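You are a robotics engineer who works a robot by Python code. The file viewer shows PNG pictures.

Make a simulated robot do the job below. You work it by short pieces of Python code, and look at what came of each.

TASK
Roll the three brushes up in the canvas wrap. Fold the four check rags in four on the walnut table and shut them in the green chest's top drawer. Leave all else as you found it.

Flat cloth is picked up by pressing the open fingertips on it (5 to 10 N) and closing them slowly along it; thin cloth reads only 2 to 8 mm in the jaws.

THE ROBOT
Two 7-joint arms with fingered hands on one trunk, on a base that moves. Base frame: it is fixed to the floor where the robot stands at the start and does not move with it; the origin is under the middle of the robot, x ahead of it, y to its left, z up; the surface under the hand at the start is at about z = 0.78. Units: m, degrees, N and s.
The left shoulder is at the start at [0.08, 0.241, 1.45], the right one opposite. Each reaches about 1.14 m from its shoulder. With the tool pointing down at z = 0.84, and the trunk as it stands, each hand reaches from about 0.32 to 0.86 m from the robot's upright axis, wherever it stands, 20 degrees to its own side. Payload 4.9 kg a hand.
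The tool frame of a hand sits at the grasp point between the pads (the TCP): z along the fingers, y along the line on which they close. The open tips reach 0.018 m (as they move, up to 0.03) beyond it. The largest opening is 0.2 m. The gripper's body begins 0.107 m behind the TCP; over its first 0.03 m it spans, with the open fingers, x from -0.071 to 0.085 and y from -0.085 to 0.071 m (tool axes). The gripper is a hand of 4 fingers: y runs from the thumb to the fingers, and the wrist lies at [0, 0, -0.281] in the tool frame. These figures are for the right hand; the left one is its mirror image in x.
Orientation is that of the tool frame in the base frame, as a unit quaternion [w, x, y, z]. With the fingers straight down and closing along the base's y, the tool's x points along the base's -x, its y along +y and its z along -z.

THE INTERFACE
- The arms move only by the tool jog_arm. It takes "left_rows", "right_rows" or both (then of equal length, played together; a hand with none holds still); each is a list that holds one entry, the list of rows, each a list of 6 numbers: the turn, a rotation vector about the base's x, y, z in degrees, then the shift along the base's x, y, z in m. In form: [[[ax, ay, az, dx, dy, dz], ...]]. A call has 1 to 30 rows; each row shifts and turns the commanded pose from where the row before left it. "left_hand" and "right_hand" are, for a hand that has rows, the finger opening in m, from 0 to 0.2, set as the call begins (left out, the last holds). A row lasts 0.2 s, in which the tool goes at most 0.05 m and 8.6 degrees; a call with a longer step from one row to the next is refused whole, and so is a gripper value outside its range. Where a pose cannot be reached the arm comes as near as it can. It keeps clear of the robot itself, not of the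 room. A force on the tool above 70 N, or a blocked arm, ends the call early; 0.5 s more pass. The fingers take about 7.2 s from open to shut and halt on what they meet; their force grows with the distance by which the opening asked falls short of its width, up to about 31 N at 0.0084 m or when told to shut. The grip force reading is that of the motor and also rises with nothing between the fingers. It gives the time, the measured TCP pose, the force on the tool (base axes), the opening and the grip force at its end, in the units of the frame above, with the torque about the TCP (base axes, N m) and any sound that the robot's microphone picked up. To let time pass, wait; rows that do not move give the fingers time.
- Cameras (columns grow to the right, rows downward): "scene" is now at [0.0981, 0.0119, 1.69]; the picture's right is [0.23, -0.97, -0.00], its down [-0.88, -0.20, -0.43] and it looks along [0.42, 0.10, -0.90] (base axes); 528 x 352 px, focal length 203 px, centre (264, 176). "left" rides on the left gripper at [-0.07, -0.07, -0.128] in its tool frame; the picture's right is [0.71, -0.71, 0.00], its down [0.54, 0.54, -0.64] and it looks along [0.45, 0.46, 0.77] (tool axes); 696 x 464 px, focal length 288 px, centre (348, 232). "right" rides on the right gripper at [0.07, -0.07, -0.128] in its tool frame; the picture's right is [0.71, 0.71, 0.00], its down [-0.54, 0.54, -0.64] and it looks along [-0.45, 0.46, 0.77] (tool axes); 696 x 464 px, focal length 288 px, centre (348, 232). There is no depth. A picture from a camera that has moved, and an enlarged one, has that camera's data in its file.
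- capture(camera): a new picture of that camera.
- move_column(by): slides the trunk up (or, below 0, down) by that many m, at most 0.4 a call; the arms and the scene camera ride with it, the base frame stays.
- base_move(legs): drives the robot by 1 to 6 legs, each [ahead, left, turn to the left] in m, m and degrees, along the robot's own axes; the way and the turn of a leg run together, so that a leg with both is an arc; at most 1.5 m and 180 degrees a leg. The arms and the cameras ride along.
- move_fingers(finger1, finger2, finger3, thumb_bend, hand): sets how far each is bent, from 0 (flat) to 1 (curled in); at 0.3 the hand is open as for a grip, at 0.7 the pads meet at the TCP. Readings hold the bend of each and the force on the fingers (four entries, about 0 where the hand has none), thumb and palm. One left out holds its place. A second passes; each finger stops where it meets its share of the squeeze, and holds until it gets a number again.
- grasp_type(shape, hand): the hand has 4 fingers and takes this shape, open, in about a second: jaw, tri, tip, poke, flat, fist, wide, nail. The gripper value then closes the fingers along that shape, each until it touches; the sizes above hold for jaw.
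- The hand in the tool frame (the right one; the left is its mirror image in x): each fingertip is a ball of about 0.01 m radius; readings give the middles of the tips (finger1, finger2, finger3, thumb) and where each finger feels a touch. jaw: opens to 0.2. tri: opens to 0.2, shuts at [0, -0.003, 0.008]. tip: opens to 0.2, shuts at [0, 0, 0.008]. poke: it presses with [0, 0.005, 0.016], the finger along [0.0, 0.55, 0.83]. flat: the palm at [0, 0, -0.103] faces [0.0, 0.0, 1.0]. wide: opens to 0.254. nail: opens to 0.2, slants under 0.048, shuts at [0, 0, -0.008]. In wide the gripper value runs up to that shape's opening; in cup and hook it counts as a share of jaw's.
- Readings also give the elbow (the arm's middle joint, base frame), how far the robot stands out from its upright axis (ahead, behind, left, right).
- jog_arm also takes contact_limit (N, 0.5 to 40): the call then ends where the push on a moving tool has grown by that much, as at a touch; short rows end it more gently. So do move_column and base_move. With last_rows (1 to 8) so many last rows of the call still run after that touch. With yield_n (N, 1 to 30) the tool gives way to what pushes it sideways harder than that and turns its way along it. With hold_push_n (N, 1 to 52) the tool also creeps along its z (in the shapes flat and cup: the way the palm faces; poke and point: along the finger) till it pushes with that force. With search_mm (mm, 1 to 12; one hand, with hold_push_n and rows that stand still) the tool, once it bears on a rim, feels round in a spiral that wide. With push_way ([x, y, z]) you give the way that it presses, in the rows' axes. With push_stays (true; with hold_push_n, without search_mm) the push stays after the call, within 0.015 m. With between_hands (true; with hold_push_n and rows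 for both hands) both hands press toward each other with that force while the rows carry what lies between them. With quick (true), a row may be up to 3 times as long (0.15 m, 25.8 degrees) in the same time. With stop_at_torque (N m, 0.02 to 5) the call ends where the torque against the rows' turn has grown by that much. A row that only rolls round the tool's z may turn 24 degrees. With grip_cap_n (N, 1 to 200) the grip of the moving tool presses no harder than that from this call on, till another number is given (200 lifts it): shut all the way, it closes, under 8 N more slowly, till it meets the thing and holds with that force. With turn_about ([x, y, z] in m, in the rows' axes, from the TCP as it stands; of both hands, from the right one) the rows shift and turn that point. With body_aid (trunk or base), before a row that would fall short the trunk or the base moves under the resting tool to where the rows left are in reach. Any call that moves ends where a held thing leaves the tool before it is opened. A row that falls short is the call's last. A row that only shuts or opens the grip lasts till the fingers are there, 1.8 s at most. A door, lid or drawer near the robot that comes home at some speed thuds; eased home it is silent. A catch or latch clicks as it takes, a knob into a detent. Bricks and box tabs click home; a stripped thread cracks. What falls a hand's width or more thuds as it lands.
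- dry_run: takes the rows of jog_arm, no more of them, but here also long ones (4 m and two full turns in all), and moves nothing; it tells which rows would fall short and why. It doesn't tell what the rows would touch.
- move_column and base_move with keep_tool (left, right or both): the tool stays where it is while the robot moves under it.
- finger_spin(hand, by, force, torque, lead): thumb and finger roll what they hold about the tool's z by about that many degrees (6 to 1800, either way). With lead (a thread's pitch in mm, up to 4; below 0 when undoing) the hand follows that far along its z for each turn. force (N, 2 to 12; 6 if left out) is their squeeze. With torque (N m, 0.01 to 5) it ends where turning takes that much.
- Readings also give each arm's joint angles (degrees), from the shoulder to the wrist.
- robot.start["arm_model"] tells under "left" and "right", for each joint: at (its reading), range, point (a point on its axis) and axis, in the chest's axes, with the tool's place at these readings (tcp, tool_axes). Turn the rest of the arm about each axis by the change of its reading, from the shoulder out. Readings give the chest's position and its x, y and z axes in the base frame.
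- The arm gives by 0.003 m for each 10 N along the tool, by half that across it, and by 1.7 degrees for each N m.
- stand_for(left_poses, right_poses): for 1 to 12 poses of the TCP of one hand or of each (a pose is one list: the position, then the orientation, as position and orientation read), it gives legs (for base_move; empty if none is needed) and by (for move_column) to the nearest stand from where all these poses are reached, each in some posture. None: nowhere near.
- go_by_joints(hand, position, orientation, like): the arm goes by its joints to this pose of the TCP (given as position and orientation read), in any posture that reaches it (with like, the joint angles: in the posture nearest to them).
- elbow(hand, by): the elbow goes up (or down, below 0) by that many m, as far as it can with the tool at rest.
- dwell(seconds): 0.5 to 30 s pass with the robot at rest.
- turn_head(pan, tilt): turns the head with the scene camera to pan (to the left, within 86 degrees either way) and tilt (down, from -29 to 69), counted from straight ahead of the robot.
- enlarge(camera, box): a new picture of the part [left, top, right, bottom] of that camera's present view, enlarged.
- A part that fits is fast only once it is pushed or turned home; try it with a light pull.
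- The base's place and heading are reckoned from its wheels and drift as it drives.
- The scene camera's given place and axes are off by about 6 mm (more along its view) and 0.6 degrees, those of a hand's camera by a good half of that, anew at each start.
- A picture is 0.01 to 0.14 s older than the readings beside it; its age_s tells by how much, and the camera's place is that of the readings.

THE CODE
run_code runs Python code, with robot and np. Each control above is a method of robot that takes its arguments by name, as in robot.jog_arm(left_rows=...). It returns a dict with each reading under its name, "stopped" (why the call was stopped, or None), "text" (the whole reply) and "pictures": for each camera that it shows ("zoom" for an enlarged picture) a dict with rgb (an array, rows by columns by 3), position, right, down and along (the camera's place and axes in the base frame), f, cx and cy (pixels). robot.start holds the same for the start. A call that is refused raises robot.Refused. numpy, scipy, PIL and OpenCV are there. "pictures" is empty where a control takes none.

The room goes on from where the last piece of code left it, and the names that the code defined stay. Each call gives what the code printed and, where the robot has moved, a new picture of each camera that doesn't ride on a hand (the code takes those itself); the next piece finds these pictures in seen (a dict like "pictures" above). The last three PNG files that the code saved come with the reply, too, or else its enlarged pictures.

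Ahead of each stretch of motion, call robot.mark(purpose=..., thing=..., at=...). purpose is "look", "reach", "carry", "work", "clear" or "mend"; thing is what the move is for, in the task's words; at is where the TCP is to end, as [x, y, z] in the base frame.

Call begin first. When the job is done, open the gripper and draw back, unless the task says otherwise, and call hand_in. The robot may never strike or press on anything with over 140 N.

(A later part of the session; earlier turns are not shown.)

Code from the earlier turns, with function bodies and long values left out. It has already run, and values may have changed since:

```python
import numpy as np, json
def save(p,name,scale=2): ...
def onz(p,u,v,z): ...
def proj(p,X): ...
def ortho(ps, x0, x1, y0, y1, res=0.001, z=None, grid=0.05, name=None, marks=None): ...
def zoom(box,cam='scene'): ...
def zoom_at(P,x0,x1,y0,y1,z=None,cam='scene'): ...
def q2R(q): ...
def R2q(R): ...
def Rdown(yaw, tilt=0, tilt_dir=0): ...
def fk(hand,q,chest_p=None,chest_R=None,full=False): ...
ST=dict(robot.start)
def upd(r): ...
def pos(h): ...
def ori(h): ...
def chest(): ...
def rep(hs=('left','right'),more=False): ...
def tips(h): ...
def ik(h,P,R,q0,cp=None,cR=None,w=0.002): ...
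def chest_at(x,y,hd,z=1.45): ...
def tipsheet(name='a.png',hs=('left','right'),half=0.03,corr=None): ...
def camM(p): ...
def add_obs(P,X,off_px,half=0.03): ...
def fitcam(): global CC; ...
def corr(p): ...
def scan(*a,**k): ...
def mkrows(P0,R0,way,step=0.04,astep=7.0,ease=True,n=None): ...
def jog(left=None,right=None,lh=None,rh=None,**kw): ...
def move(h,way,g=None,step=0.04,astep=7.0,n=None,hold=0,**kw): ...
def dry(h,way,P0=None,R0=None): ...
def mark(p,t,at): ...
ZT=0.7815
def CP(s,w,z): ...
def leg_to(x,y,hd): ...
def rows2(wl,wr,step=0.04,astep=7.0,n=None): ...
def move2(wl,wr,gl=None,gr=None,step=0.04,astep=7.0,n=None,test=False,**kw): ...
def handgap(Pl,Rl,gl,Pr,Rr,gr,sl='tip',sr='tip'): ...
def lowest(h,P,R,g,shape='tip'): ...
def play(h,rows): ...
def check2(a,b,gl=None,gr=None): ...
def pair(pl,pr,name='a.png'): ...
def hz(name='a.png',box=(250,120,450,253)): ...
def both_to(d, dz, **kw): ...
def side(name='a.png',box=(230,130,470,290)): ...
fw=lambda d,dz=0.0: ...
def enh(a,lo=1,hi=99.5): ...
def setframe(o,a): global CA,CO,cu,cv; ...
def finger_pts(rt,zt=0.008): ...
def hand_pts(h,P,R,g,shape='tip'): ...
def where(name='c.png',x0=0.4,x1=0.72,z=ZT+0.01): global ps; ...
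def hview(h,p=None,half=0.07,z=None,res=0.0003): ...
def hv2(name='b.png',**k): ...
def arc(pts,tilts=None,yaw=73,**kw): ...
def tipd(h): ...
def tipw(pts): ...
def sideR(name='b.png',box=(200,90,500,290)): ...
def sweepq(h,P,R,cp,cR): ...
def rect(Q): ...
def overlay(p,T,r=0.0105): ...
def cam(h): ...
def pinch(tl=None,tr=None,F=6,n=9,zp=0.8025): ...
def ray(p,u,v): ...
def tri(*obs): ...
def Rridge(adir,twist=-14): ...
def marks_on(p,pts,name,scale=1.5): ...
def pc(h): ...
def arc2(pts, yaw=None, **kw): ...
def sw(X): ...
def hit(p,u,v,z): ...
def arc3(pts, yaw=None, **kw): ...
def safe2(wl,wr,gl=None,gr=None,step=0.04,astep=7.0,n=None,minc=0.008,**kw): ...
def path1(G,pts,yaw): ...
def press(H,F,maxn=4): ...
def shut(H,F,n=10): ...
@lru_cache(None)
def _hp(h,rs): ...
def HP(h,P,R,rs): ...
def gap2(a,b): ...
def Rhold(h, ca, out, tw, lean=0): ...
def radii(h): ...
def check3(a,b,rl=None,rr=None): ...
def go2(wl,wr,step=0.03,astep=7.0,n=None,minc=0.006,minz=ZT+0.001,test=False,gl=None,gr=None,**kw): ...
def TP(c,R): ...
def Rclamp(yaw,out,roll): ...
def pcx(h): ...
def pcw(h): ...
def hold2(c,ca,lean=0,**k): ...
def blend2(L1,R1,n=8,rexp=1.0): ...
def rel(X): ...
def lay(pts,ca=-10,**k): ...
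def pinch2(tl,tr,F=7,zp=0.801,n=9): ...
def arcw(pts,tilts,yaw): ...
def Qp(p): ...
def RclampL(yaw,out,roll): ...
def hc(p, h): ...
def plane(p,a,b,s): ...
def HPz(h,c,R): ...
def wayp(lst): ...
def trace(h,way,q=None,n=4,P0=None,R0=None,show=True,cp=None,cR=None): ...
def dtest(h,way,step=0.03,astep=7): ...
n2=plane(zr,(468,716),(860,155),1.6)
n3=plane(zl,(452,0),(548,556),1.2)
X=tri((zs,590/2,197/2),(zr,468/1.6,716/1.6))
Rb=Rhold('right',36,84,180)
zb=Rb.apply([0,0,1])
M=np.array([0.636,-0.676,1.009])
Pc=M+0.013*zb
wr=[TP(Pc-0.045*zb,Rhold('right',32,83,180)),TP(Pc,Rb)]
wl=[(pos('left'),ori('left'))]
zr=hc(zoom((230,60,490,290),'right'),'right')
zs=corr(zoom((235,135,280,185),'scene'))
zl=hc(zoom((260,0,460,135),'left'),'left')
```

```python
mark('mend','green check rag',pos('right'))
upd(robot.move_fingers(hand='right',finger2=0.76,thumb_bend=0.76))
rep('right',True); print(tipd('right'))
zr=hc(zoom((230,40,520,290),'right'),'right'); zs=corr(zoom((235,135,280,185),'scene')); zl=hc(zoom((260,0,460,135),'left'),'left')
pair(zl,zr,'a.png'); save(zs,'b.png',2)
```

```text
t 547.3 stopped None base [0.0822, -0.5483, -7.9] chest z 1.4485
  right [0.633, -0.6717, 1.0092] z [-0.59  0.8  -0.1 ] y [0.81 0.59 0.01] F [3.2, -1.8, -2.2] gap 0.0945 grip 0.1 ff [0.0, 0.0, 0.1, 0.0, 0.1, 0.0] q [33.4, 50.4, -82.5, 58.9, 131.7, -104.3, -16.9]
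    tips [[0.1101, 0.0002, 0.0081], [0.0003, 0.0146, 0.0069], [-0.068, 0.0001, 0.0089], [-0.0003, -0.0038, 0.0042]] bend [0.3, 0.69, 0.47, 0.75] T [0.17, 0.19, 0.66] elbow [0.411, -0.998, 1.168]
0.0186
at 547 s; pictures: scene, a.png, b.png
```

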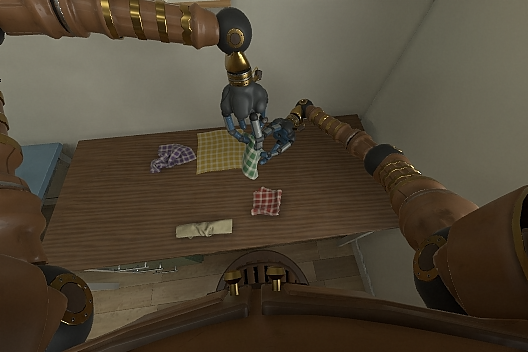

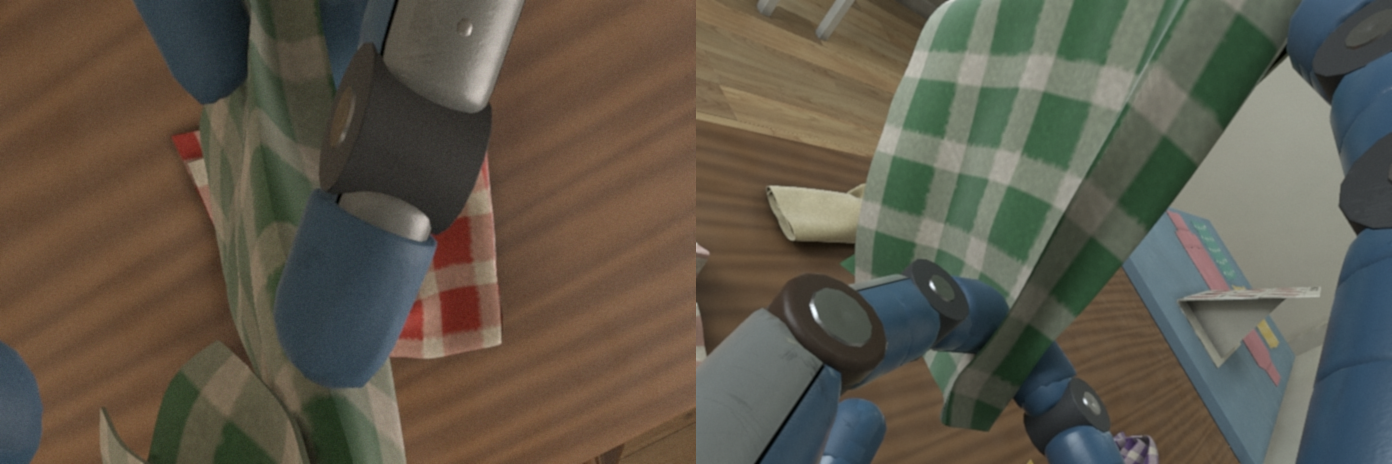

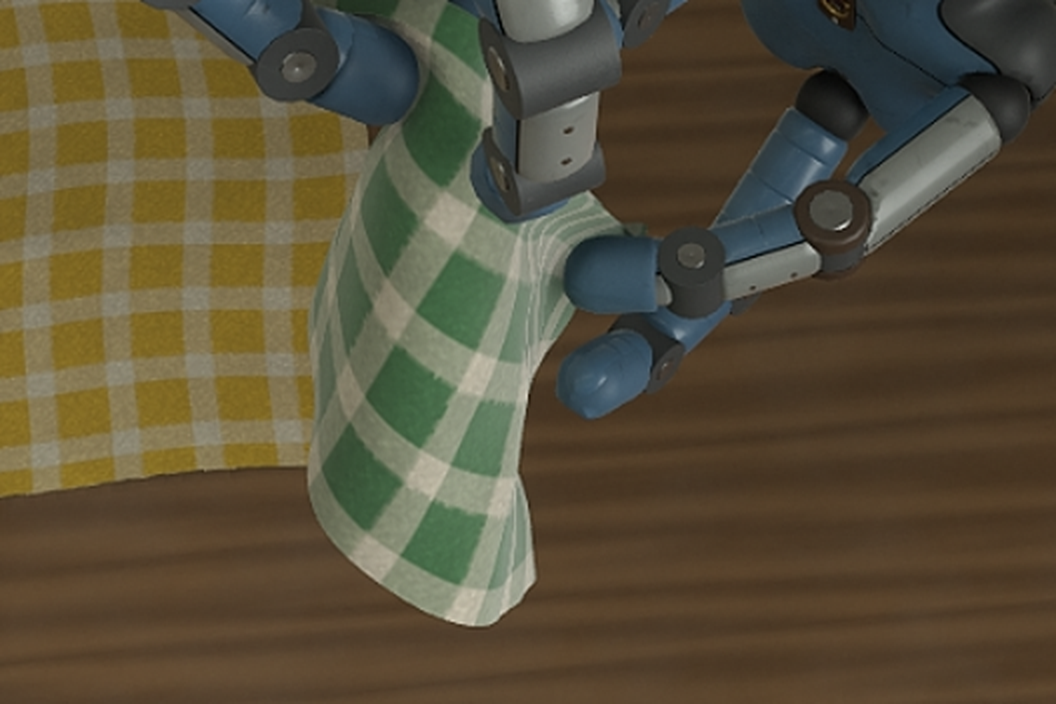

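```python
OL,OR=pcx('left'),pcx('right'); print(np.linalg.norm(pcw('left')-pcw('right')))
setframe((0.783,-0.79),25)
K=dict(d=0.19,ol=10,orr=12,tl=-14,tr=166)
L1,R1=hold2(CP(-0.02,0,0.99),25,0,**K)
wl,wr=blend2(L1,R1,8)
go2(wl,wr,test=True)
trace('left',wl[1::2]); trace('right',wr[1::2])
for a,b in zip(wl,wr): print((a[0]+a[1].apply(OL)).round(3),(b[0]+b[1].apply(OR)).round(3))
```

```text
0.1734107731816856
NOT MOVED 15 [0.044 0.044 0.044 0.045 0.043 0.043 0.043 0.044 0.046 0.043 0.038 0.031
 0.024 0.02  0.018] 0.9113 every row is in reach
left fingertips at the last pose, as n
left [ 0.624 -0.64   1.141] [  27.3  102.1 -103.7  110.7  106.6  -67.1 -150. ] 0.0 0.0
left [ 0.656 -0.656  1.095] [  25.2  100.5 -108.9  107.8  100.8  -60.3 -128.1] 0.0 0.0
left [ 0.692 -0.679  1.044] [  20.9   97.9 -113.9  102.5   94.   -55.2 -104.6] 0.0 0.0
left [ 0.73  -0.71   0.996] [  14.8   94.3 -117.4   94.2   88.2  -53.1  -81.1] 0.0 0.0
right [ 0.679 -0.732  0.997] [ 36.8  57.7 -84.9  60.5 122.8 -98.5 -12.9] 0.0 0.0
right [ 0.724 -0.792  0.995] [ 39.6  64.9 -87.8  64.9 113.5 -91.9  -6.2] 0.0 0.0
right [ 0.764 -0.844  0.997] [ 40.9  71.5 -91.3  70.1 103.1 -85.5   3.1] 0.0 0.0
right [ 0.8   -0.887  0.996] [ 40.   77.1 -96.   74.2  91.2 -80.4  14.9] 0.0 0.0
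[ 0.605 -0.628  1.154] [ 0.658 -0.694  1.   ]
[ 0.62  -0.636  1.135] [ 0.681 -0.725  0.994]
[ 0.635 -0.645  1.113] [ 0.704 -0.756  0.991]
[ 0.651 -0.654  1.089] [ 0.726 -0.786  0.99 ]
[ 0.668 -0.665  1.064] [ 0.747 -0.814  0.991]
[ 0.686 -0.679  1.038] [ 0.767 -0.84   0.992]
[ 0.705 -0.695  1.013] [ 0.786 -0.863  0.992]
[ 0.725 -0.712  0.99 ] [ 0.805 -0.885  0.99 ]
at 548 s; pictures: scene
```

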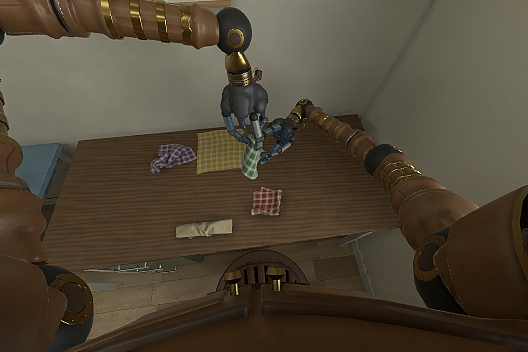

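```python
K=dict(d=0.188,ol=11,orr=13,tl=-14,tr=166)
L1,R1=hold2(CP(-0.01,0,0.975),25,0,**K)
wl,wr=blend2(L1,R1,8)
mark('mend','green check rag',L1[0])
r=go2(wl,wr,step=0.028,astep=6)
rep(); print(tipd('left'),tipd('right'))
pl,pr=cam('left'),cam('right'); pair(pl,pr,'a.png'); zs=corr(zoom((235,105,335,185),'scene')); save(zs,'b.png',2)
```

```text
t 551.6 stopped None base [0.0822, -0.5483, -7.9] chest z 1.4495
  left [0.7387, -0.707, 0.9815] z [ 0.08 -0.17 -0.98] y [-0.98 -0.19 -0.04] F [-0.5, -2.1, 1.1] gap 0.0527 grip 0.1 ff [0.0, 0.0, 0.0, 0.1, 0.1, 0.0] q [15.5, 93.6, -118.5, 93.9, 86.9, -51.2, -81.6]
  right [0.8085, -0.8823, 0.98] z [-0.09  0.21 -0.97] y [ 0.98  0.2  -0.05] F [0.8, -1.7, 0.3] gap 0.0945 grip 0.1 ff [0.1, 0.0, 0.0, 0.0, 0.0, 0.0] q [38.8, 76.9, -97.3, 72.1, 92.7, -78.6, 13.7]
0.0196 0.0201
at 552 s; pictures: scene, a.png, b.png
```

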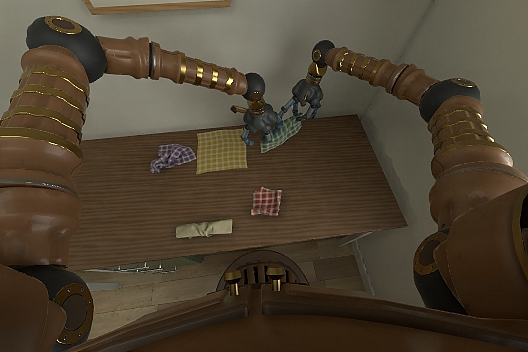

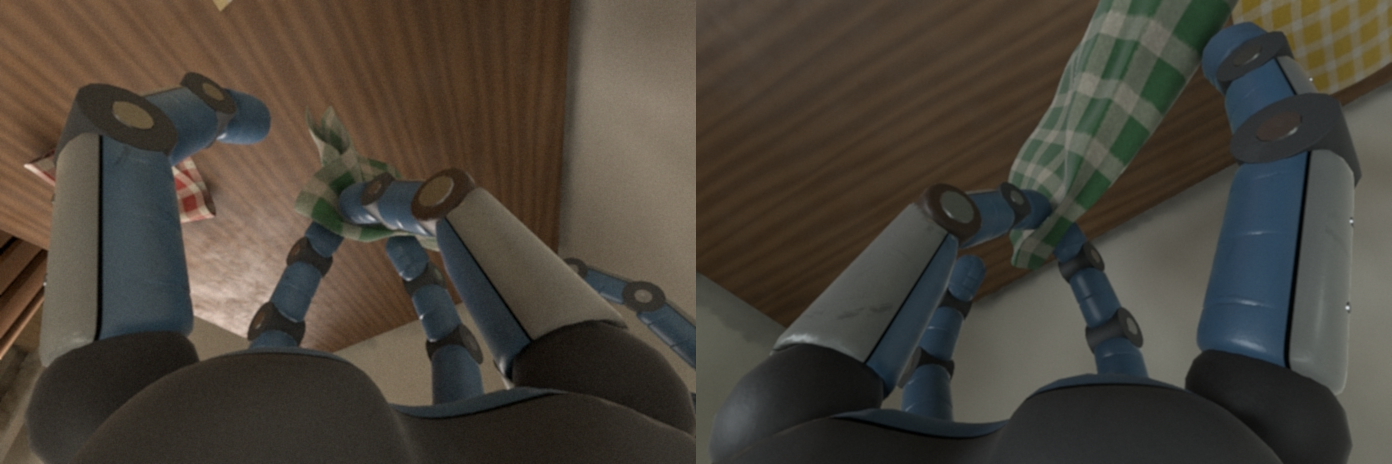

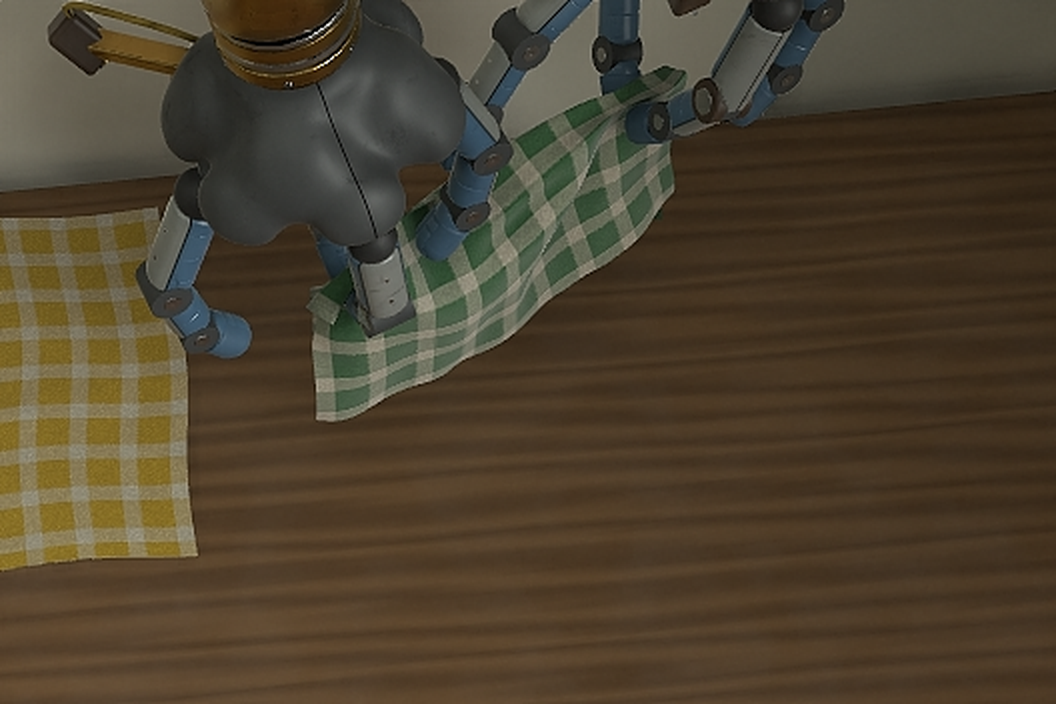

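```python
zl=zoom((260,80,460,260),'left'); zr=zoom((270,0,560,280),'right'); pair(zl,zr,'a.png')
zs=corr(zoom((255,110,310,158),'scene')); save(zs,'b.png',2)
def laypts(pts,ca,**K):
    wl=[];wr=[]
    for s,z,ln in pts:
        L,R_=hold2(CP(s,0,z),ca,ln,**K); wl.append(L); wr.append(R_)
    return wl,wr
pts=[(0.005,0.92,-14),(-0.025,0.897,-20),(-0.06,0.867,-20),(-0.09,0.837,-19),(-0.118,0.811,-17)]
for ol,orr in ((11,13),(4,8),(2,10)):
    K=dict(d=0.192,ol=ol,orr=orr,tl=-14,tr=166)
    wl,wr=laypts(pts,25,**K); a,b=rows2(wl,wr,0.02,6)
    for rl,rr in (((0.146,0.01,0.146,0.01),(0.146,0.01,0.146,0.01)),((0.146,0.01,0.11,0.01),(0.11,0.01,0.146,0.01)),((0.067,0.01,0.067,0.01),(0.11,0.01,0.067,0.01))):
        c,low=check3(a,b,rl,rr); print(ol,orr,rl,c.min(),c[-1],low)
```

```text
@lru_cache(None)
11 13 (0.146, 0.01, 0.146, 0.01) 0.018 0.019 0.7762
11 13 (0.146, 0.01, 0.11, 0.01) 0.016 0.017 0.7762
11 13 (0.067, 0.01, 0.067, 0.01) 0.015 0.016 0.7787
4 8 (0.146, 0.01, 0.146, 0.01) 0.015 0.015 0.788
4 8 (0.146, 0.01, 0.11, 0.01) 0.014 0.014 0.788
4 8 (0.067, 0.01, 0.067, 0.01) 0.013 0.013 0.7839
2 10 (0.146, 0.01, 0.146, 0.01) 0.015 0.015 0.7833
2 10 (0.146, 0.01, 0.11, 0.01) 0.014 0.014 0.7833
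2 10 (0.067, 0.01, 0.067, 0.01) 0.013 0.013 0.7818
at 552 s; pictures: a.png, b.png
```

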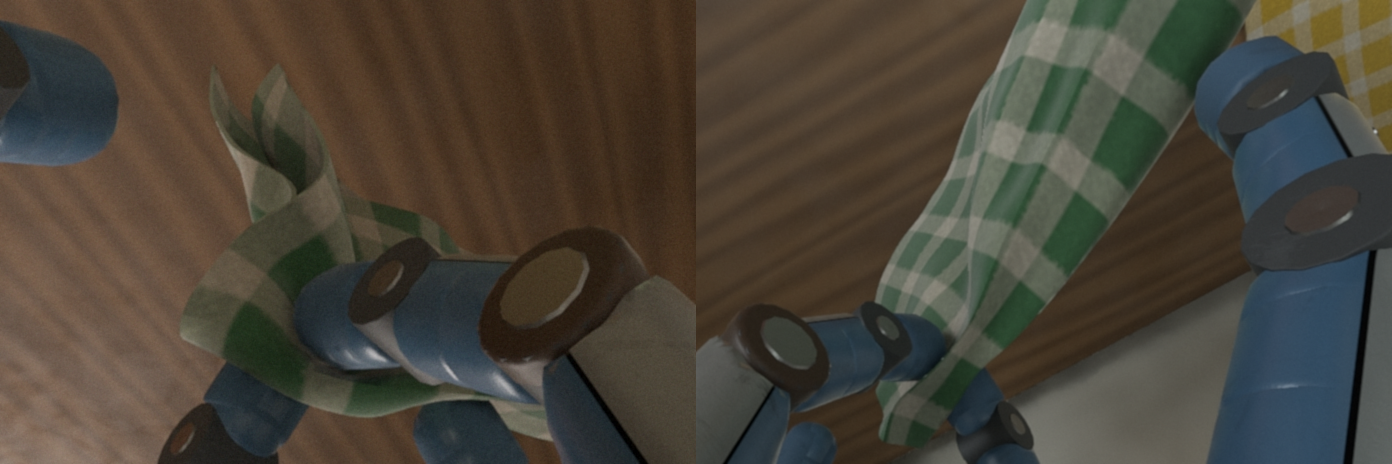

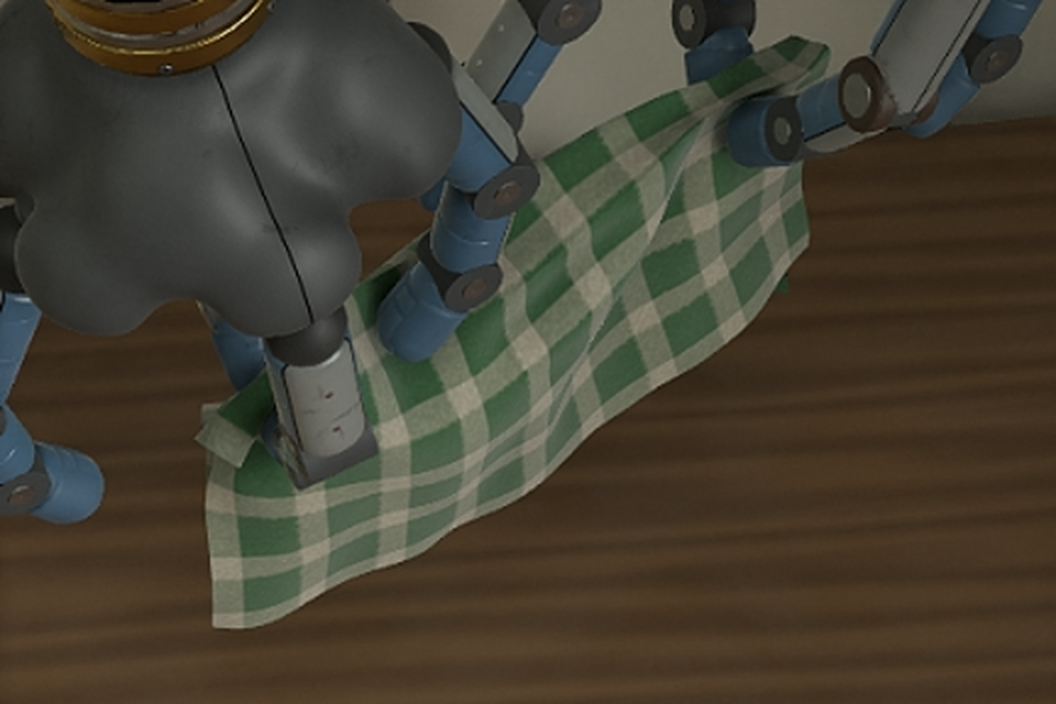

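```python
mark('mend','green check rag',CP(-0.118,0.095,0.817))
upd(robot.move_fingers(hand='left',finger1=0.15,finger3=0.15)); upd(robot.move_fingers(hand='right',finger1=0.15,finger3=0.15))
print(ST['left_fingertips'],ST['right_fingertips'])
K=dict(d=0.193,ol=4,orr=8,tl=-14,tr=166)
pts=[(0.005,0.925,-12),(-0.025,0.897,-20),(-0.06,0.867,-21),(-0.09,0.837,-22),(-0.118,0.811,-22)]
wl,wr=laypts(pts,25,**K)
r=go2(wl,wr,step=0.018,astep=6)
rep(); print(tipd('left'),tipd('right'))
pl,pr=cam('left'),cam('right'); pair(pl,pr,'a.png'); zs=corr(zoom((245,125,335,205),'scene')); save(zs,'b.png',2)
```

```text
[[-0.1326, -0.0006, -0.0043], [0.0009, 0.0156, 0.0095], [0.1313, 0.0009, -0.0038], [-0.0005, -0.0029, 0.003]] [[0.1316, -0.0006, -0.0047], [0.0004, 0.0147, 0.0078], [-0.1222, -0.0002, -0.0018], [-0.0007, -0.0034, 0.0044]]
NOT MOVED 15 [0.017 0.016 0.015 0.015 0.015 0.016 0.015 0.015 0.015 0.015 0.015 0.015
 0.015 0.014 0.014] 0.774 every row is in reach
left fingertips at the last pose, as n
t 554.6 stopped None base [0.0822, -0.5483, -7.9] chest z 1.4493
  left [0.7388, -0.707, 0.9808] z [ 0.08 -0.17 -0.98] y [-0.98 -0.19 -0.05] F [-1.2, -2.3, 0.8] gap 0.1175 grip 0.0 ff [0.0, 0.0, 0.0, 0.0, 0.0, 0.1] q [15.4, 93.6, -118.5, 93.9, 86.9, -51.2, -81.6]
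  right [0.8085, -0.8821, 0.9796] z [-0.09  0.21 -0.97] y [ 0.98  0.2  -0.05] F [0.5, -1.8, 0.1] gap 0.1175 grip 0.2 ff [0.0, 0.0, 0.0, 0.0, 0.0, 0.0] q [38.8, 76.8, -97.3, 72.1, 92.7, -78.6, 13.7]
0.0197 0.0184
at 555 s; pictures: scene, a.png, b.png
```

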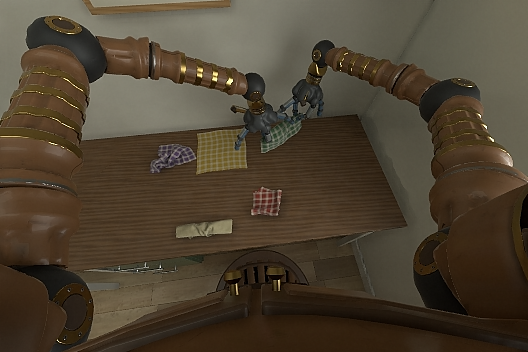

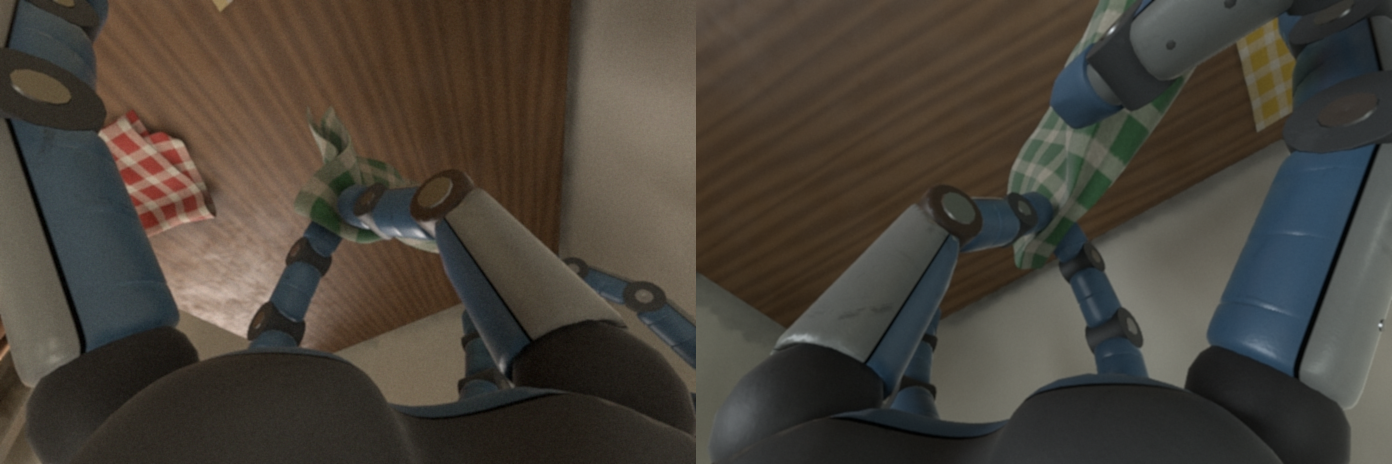

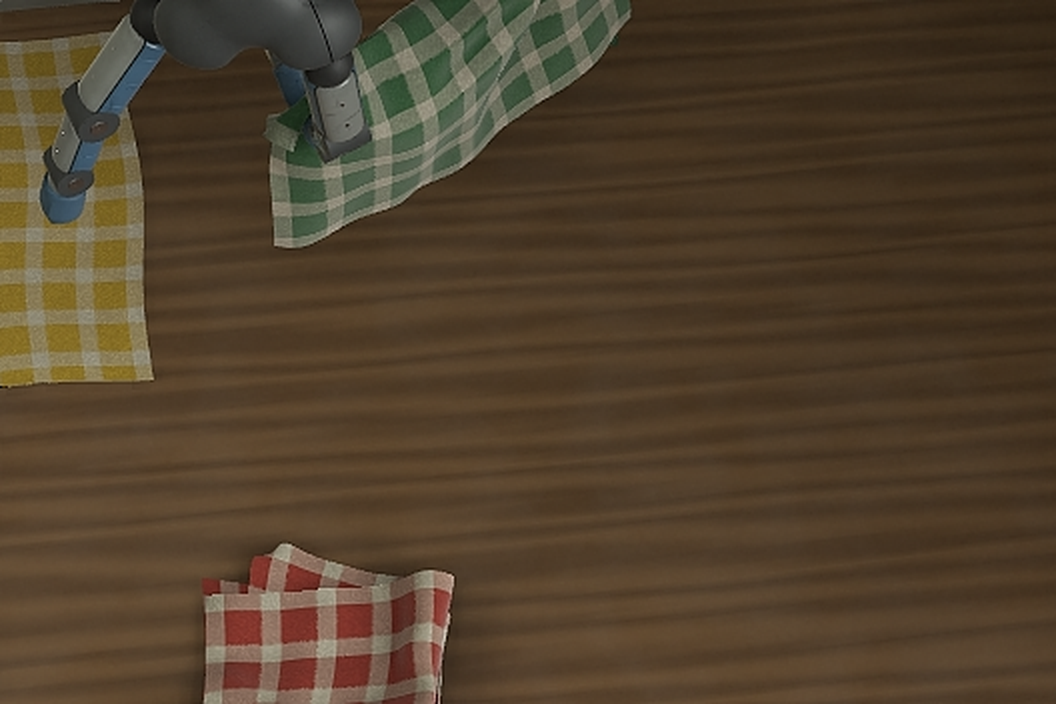

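```python
def tiplow(h,way):
    T=np.array(ST[h+'_fingertips']); return np.round(np.min([ (P+R.apply(T))[:,2]-0.01 for P,R in way],0),4)
K=dict(d=0.193,ol=9,orr=1,tl=-14,tr=166)
wl,wr=laypts(pts,25,**K)
print(tiplow('left',wl),tiplow('right',wr))
r=go2(wl,wr,step=0.018,astep=6,minz=ZT-0.002)
rep(); print(tipd('left'),tipd('right'))
pl,pr=cam('left'),cam('right'); pair(pl,pr,'a.png'); zs=corr(zoom((245,125,335,205),'scene')); save(zs,'b.png',2)
```

```text
[0.8061 0.7937 0.8183 0.807 ] [0.8223 0.8023 0.7928 0.7988]
t 558.2 stopped None base [0.0822, -0.5483, -7.9] chest z 1.4477
  left [0.6376, -0.7511, 0.8187] z [ 0.4   0.01 -0.92] y [-0.9  -0.16 -0.4 ] F [-1.0, -0.7, 1.1] gap 0.1175 grip 0.1 ff [0.0, 0.0, 0.0, 0.1, 0.1, 0.0] q [-3.5, 79.4, -129.1, 92.3, 50.4, -64.4, -45.0]
  right [0.7094, -0.9292, 0.8139] z [ 0.33  0.17 -0.93] y [0.92 0.16 0.35] F [-0.4, 0.5, -0.5] gap 0.1175 grip 0.0 ff [0.0, 0.0, 0.1, 0.1, 0.0, 0.0] q [63.4, 65.6, -116.4, 95.8, 56.4, -47.3, 27.3]
0.0196 0.0184
at 558 s; pictures: scene, a.png, b.png
```

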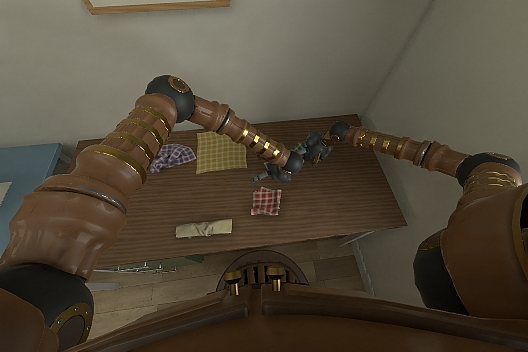

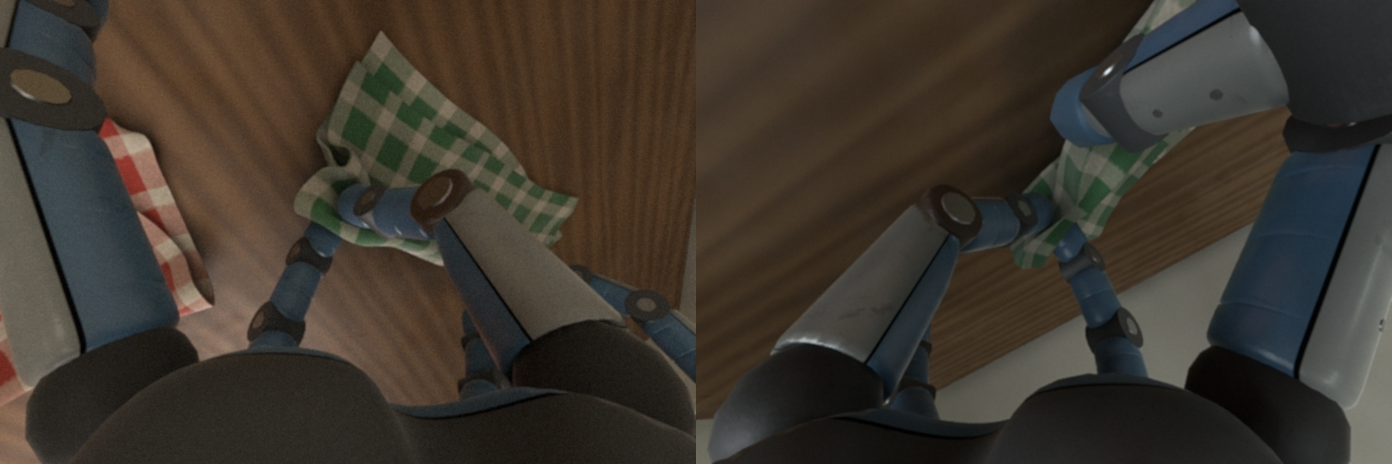

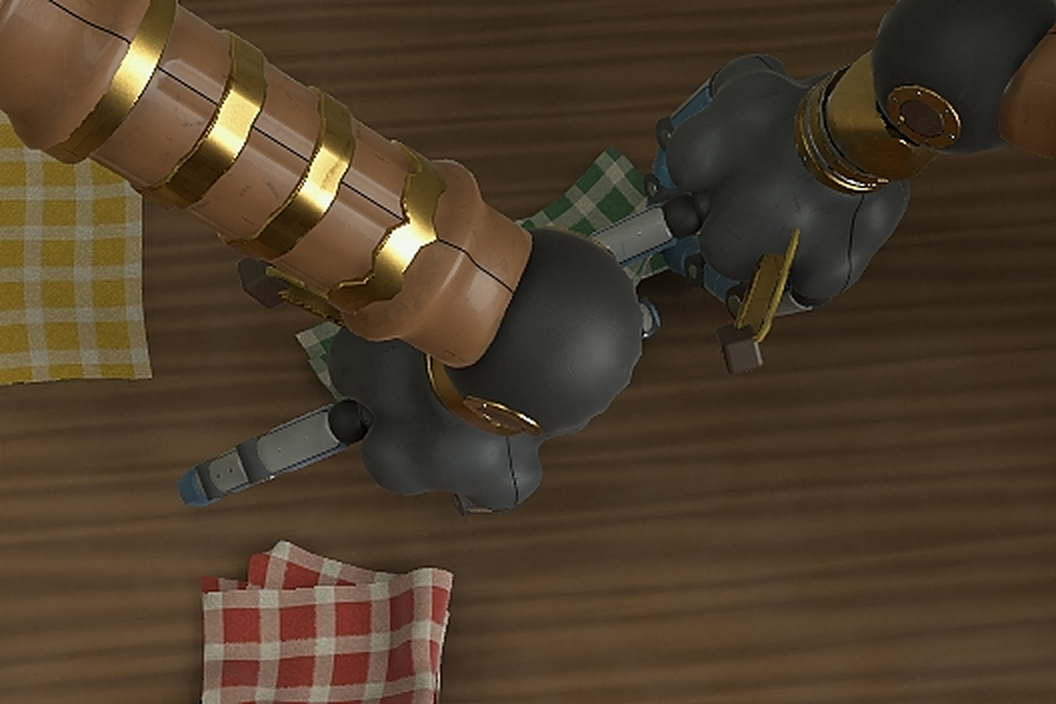

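```python
zl=hc(zoom((280,10,600,280),'left'),'left'); save(zl,'a.png',1.6)
ortho([pl],0.5,0.9,-1.0,-0.55,res=0.0005,z=ZT+0.003,name='b.png')
print(ST['right_elbow'],ST['left_elbow'],tips('left'))
```

```text
[0.285, -1.166, 1.246] [0.608, -0.44, 1.34] [[ 0.61698172 -0.62008283  0.81538379]
 [ 0.62740976 -0.75437306  0.80387212]
 [ 0.65452049 -0.88093584  0.82924953]
 [ 0.64209369 -0.75057023  0.81629873]]
at 558 s; pictures: a.png, b.png
```

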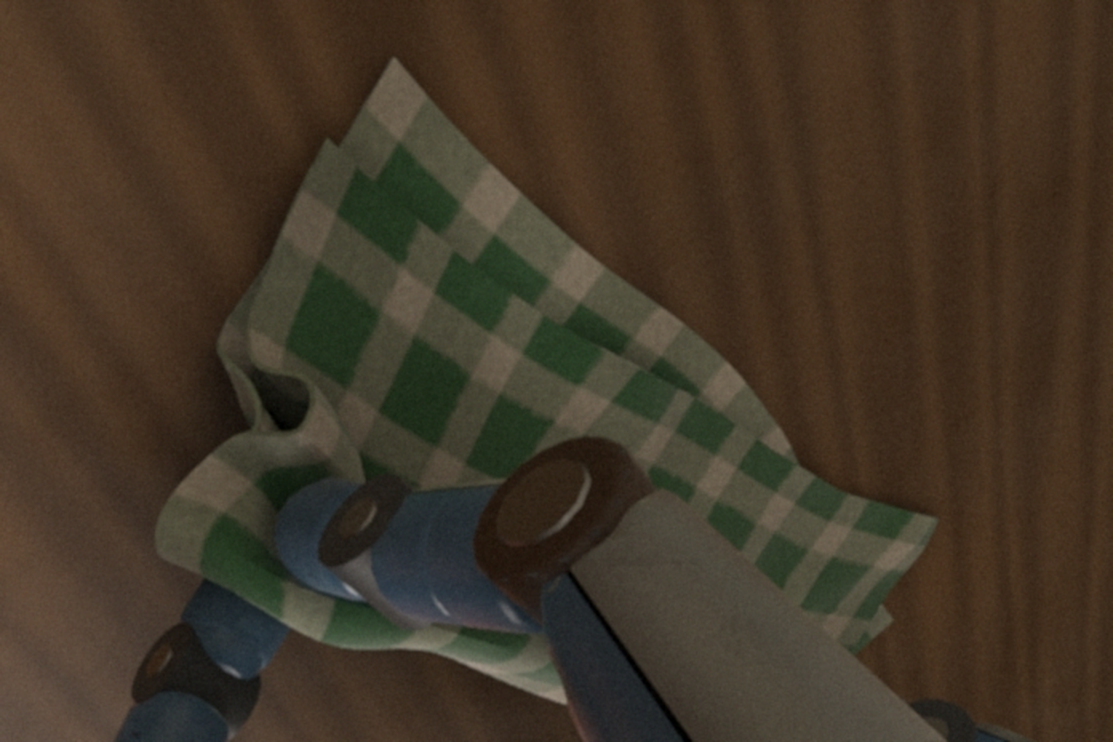

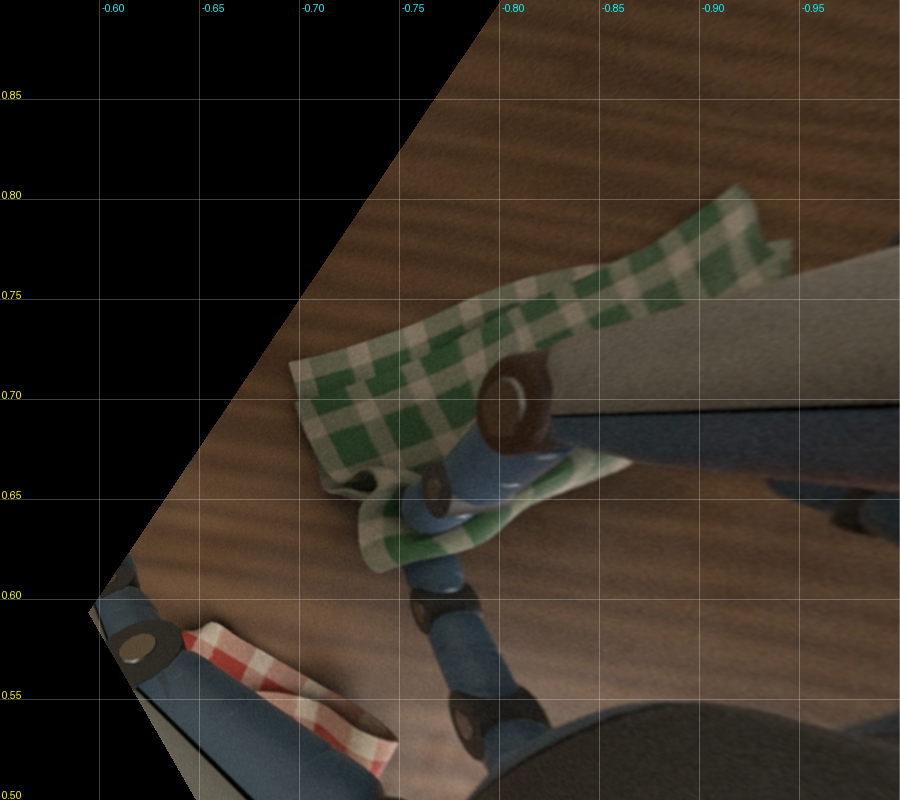

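```python
K=dict(d=0.196,ol=3,orr=2,tl=-14,tr=166)
wl,wr=laypts([(-0.135,0.812,-24),(-0.150,0.811,-25)],25,**K)
print(tiplow('left',wl),tiplow('right',wr))
mark('mend','green check rag',wl[-1][0])
r=go2(wl,wr,step=0.01,astep=4,minz=ZT-0.005)
rep(); print(tipd('left'),tipd('right'))
pl,pr=cam('left'),cam('right'); zl=hc(zoom((280,0,600,280),'left'),'left'); zr=zoom((270,0,560,280),'right'); pair(zl,zr,'a.png')
ortho([pl],0.5,0.9,-1.0,-0.55,res=0.0005,z=ZT+0.003,name='b.png');
```

```text
[0.8203 0.7935 0.8044 0.8064] [0.8254 0.8028 0.7904 0.7984]
t 559.8 stopped None base [0.0822, -0.5483, -7.9] chest z 1.4478
  left [0.6081, -0.7641, 0.8183] z [ 0.41  0.14 -0.9 ] y [-0.89 -0.15 -0.43] F [0.6, -2.6, -0.5] gap 0.1175 grip 0.0 ff [0.1, 0.1, 0.0, 0.0, 0.1, 0.0] q [-10.2, 77.9, -127.4, 87.9, 57.0, -72.2, -45.6]
  right [0.6815, -0.9446, 0.8148] z [ 0.37  0.21 -0.91] y [0.9  0.15 0.4 ] F [0.8, -0.1, 1.2] gap 0.1175 grip 0.1 ff [0.0, 0.0, 0.0, 0.0, 0.0, 0.0] q [70.0, 65.2, -118.8, 99.3, 55.5, -43.5, 24.2]
0.0196 0.0184
at 560 s; pictures: scene, a.png, b.png
```

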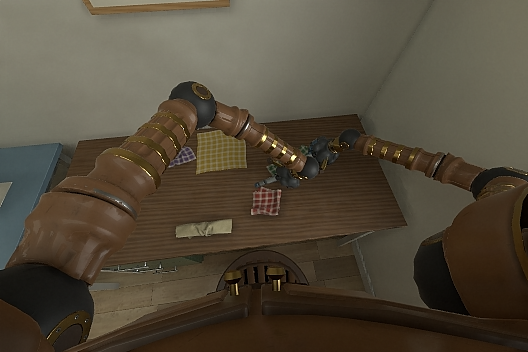

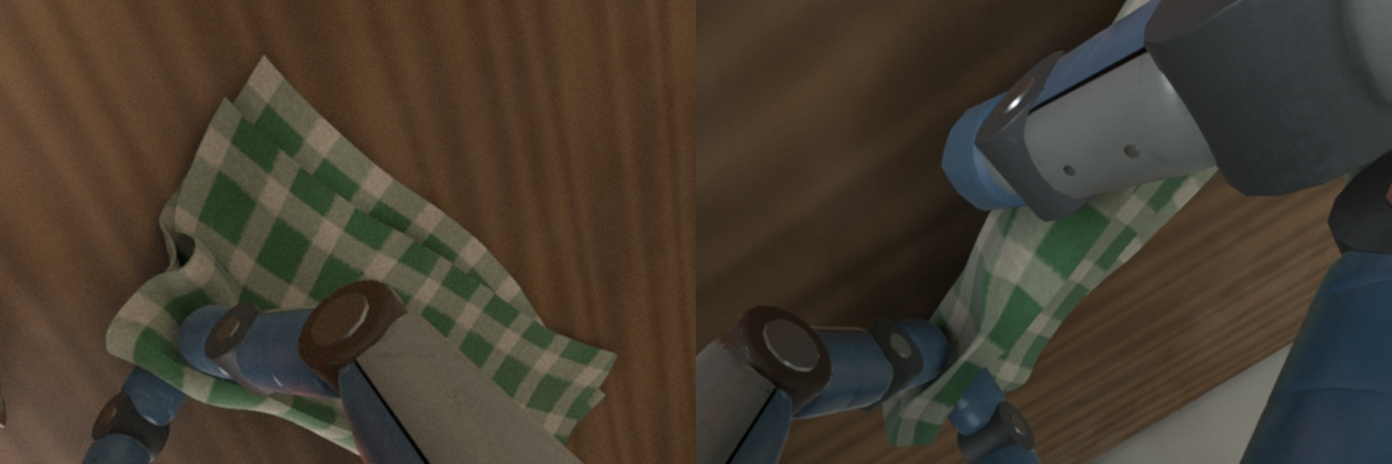

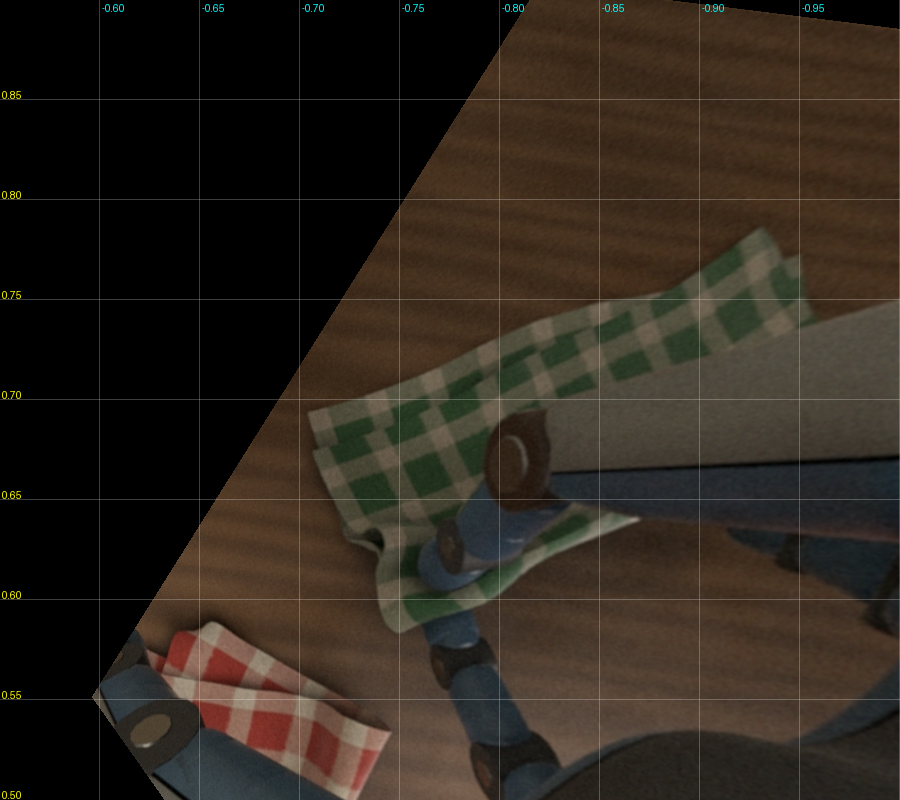

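```python
mark('clear','green check rag',CP(-0.17,0.1,0.87))
upd(robot.move_fingers(hand='left',finger2=0.62,thumb_bend=0.64)); upd(robot.move_fingers(hand='right',finger2=0.64,thumb_bend=0.63))
print(tips('left').round(3),tips('right').round(3))
wl,wr=laypts([(-0.168,0.814,-24),(-0.182,0.828,-20),(-0.178,0.87,-12)],25,**K)
print(tiplow('left',wl),tiplow('right',wr))
r=go2(wl,wr,step=0.014,astep=4,minz=ZT-0.005)
rep()
pl,pr=cam('left'),cam('right'); pair(pl,pr,'a.png')
ortho([pl],0.5,0.9,-1.05,-0.6,res=0.0005,z=ZT+0.003,name='b.png');
```

```text
[[ 0.581 -0.635  0.831]
 [ 0.584 -0.767  0.798]
 [ 0.631 -0.893  0.813]
 [ 0.634 -0.759  0.821]] [[ 0.65  -0.818  0.836]
 [ 0.708 -0.939  0.816]
 [ 0.709 -1.074  0.802]
 [ 0.66  -0.947  0.796]]
[0.8227 0.7923 0.8079 0.8141] [0.8281 0.8078 0.794  0.7886]
t 563.7 stopped None base [0.0822, -0.5483, -7.9] chest z 1.4492
  left [0.5835, -0.7761, 0.8772] z [ 0.21  0.04 -0.98] y [-0.96 -0.18 -0.21] F [-0.9, -2.4, -2.1] gap 0.1203 grip 0.1 ff [0.0, 0.0, 0.0, 0.0, 0.0, 0.1] q [-2.6, 81.8, -120.8, 95.6, 65.7, -67.4, -52.6]
  right [0.657, -0.9553, 0.8743] z [ 0.18  0.12 -0.98] y [0.96 0.18 0.2 ] F [-1.6, 0.3, 0.8] gap 0.1203 grip 0.1 ff [0.2, 0.0, 0.0, 0.0, 0.1, 0.0] q [65.7, 73.6, -115.8, 104.2, 65.0, -57.7, 28.3]
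at 564 s; pictures: scene, a.png, b.png
```

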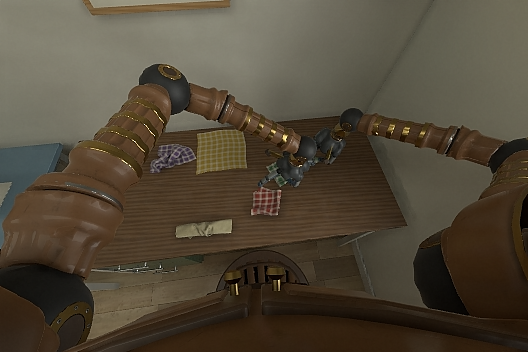

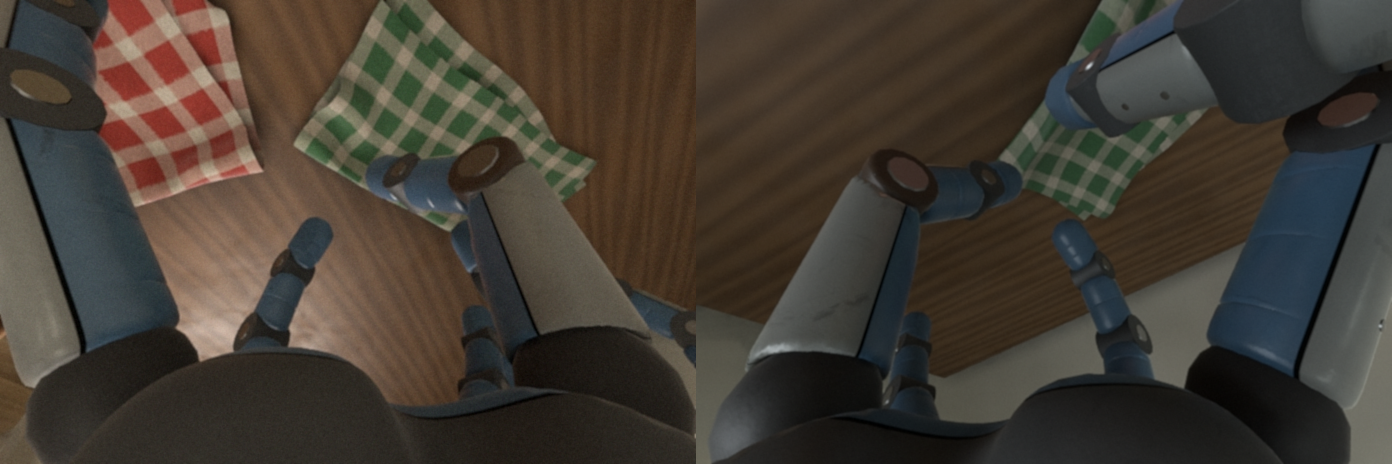

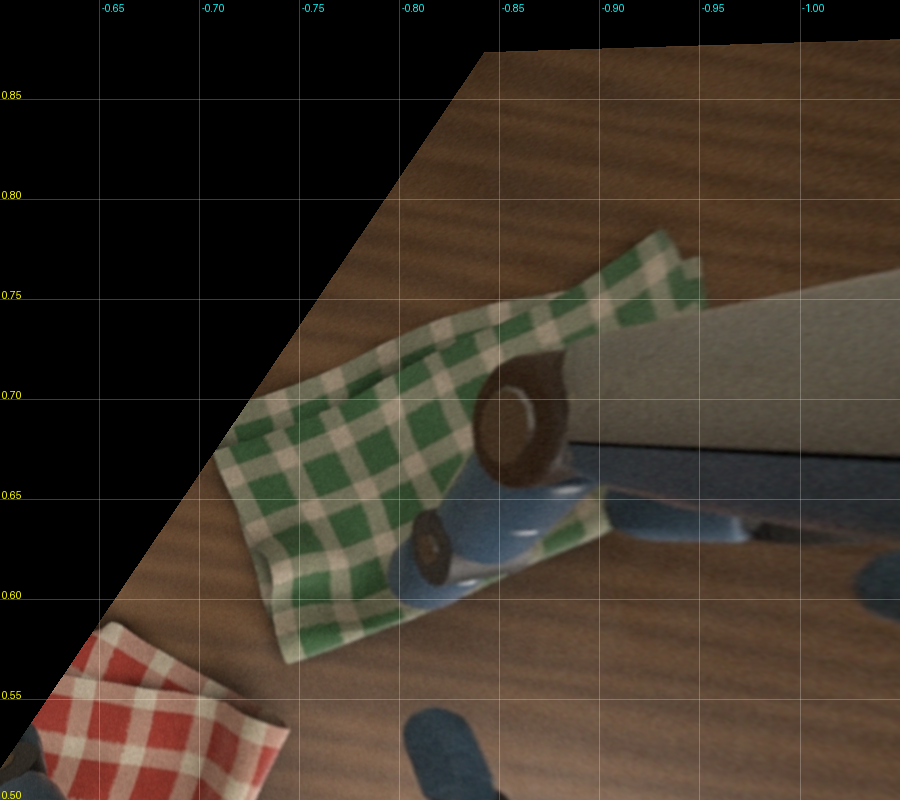

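```python
upd(robot.move_fingers(hand='right',finger1=0.56,finger2=0.59,finger3=0.47,thumb_bend=0.59))
OL=OR=np.array([0,0,0.008])
C=np.array([0.696,-0.836])
wl=[(np.array([0.63,-0.785,0.895]),Rdown(72,4,25)),(np.array([*C,0.865]),Rdown(23))]
wr=[TP((0.575,-0.99,0.93),Rhold('right',-5,20,180)),TP((0.49,-0.98,0.98),Rhold('right',-45,42,180))]
a,b=rows2(wl,wr,0.03,7); print(check3(a,b,(0.146,0.025,0.146,0.025)))
q=trace('right',wr); trace('left',wl)
```

```text
(array([ 0.01 ,  0.003, -0.007, -0.013, -0.001,  0.01 ,  0.019,  0.03 ,
        0.043,  0.058,  0.074,  0.091,  0.106,  0.113]), 0.847)
right [ 0.575 -0.993  0.938] [  77.7   75.9 -111.   106.2   88.6  -65.1   24.5] 0.0 0.0
right [ 0.486 -0.984  0.986] [ 106.5   78.7 -121.9  125.9   89.8  -36.8   46.5] 0.0 0.0
left [ 0.63  -0.785  0.895] [  -1.2   82.9 -118.    85.3   80.6  -63.9  -98.6] 0.0 0.0
left [ 0.696 -0.836  0.865] [  -8.3   77.2 -113.9   61.5   89.6  -63.  -166.5] 0.0 0.0
at 565 s; pictures: scene
```

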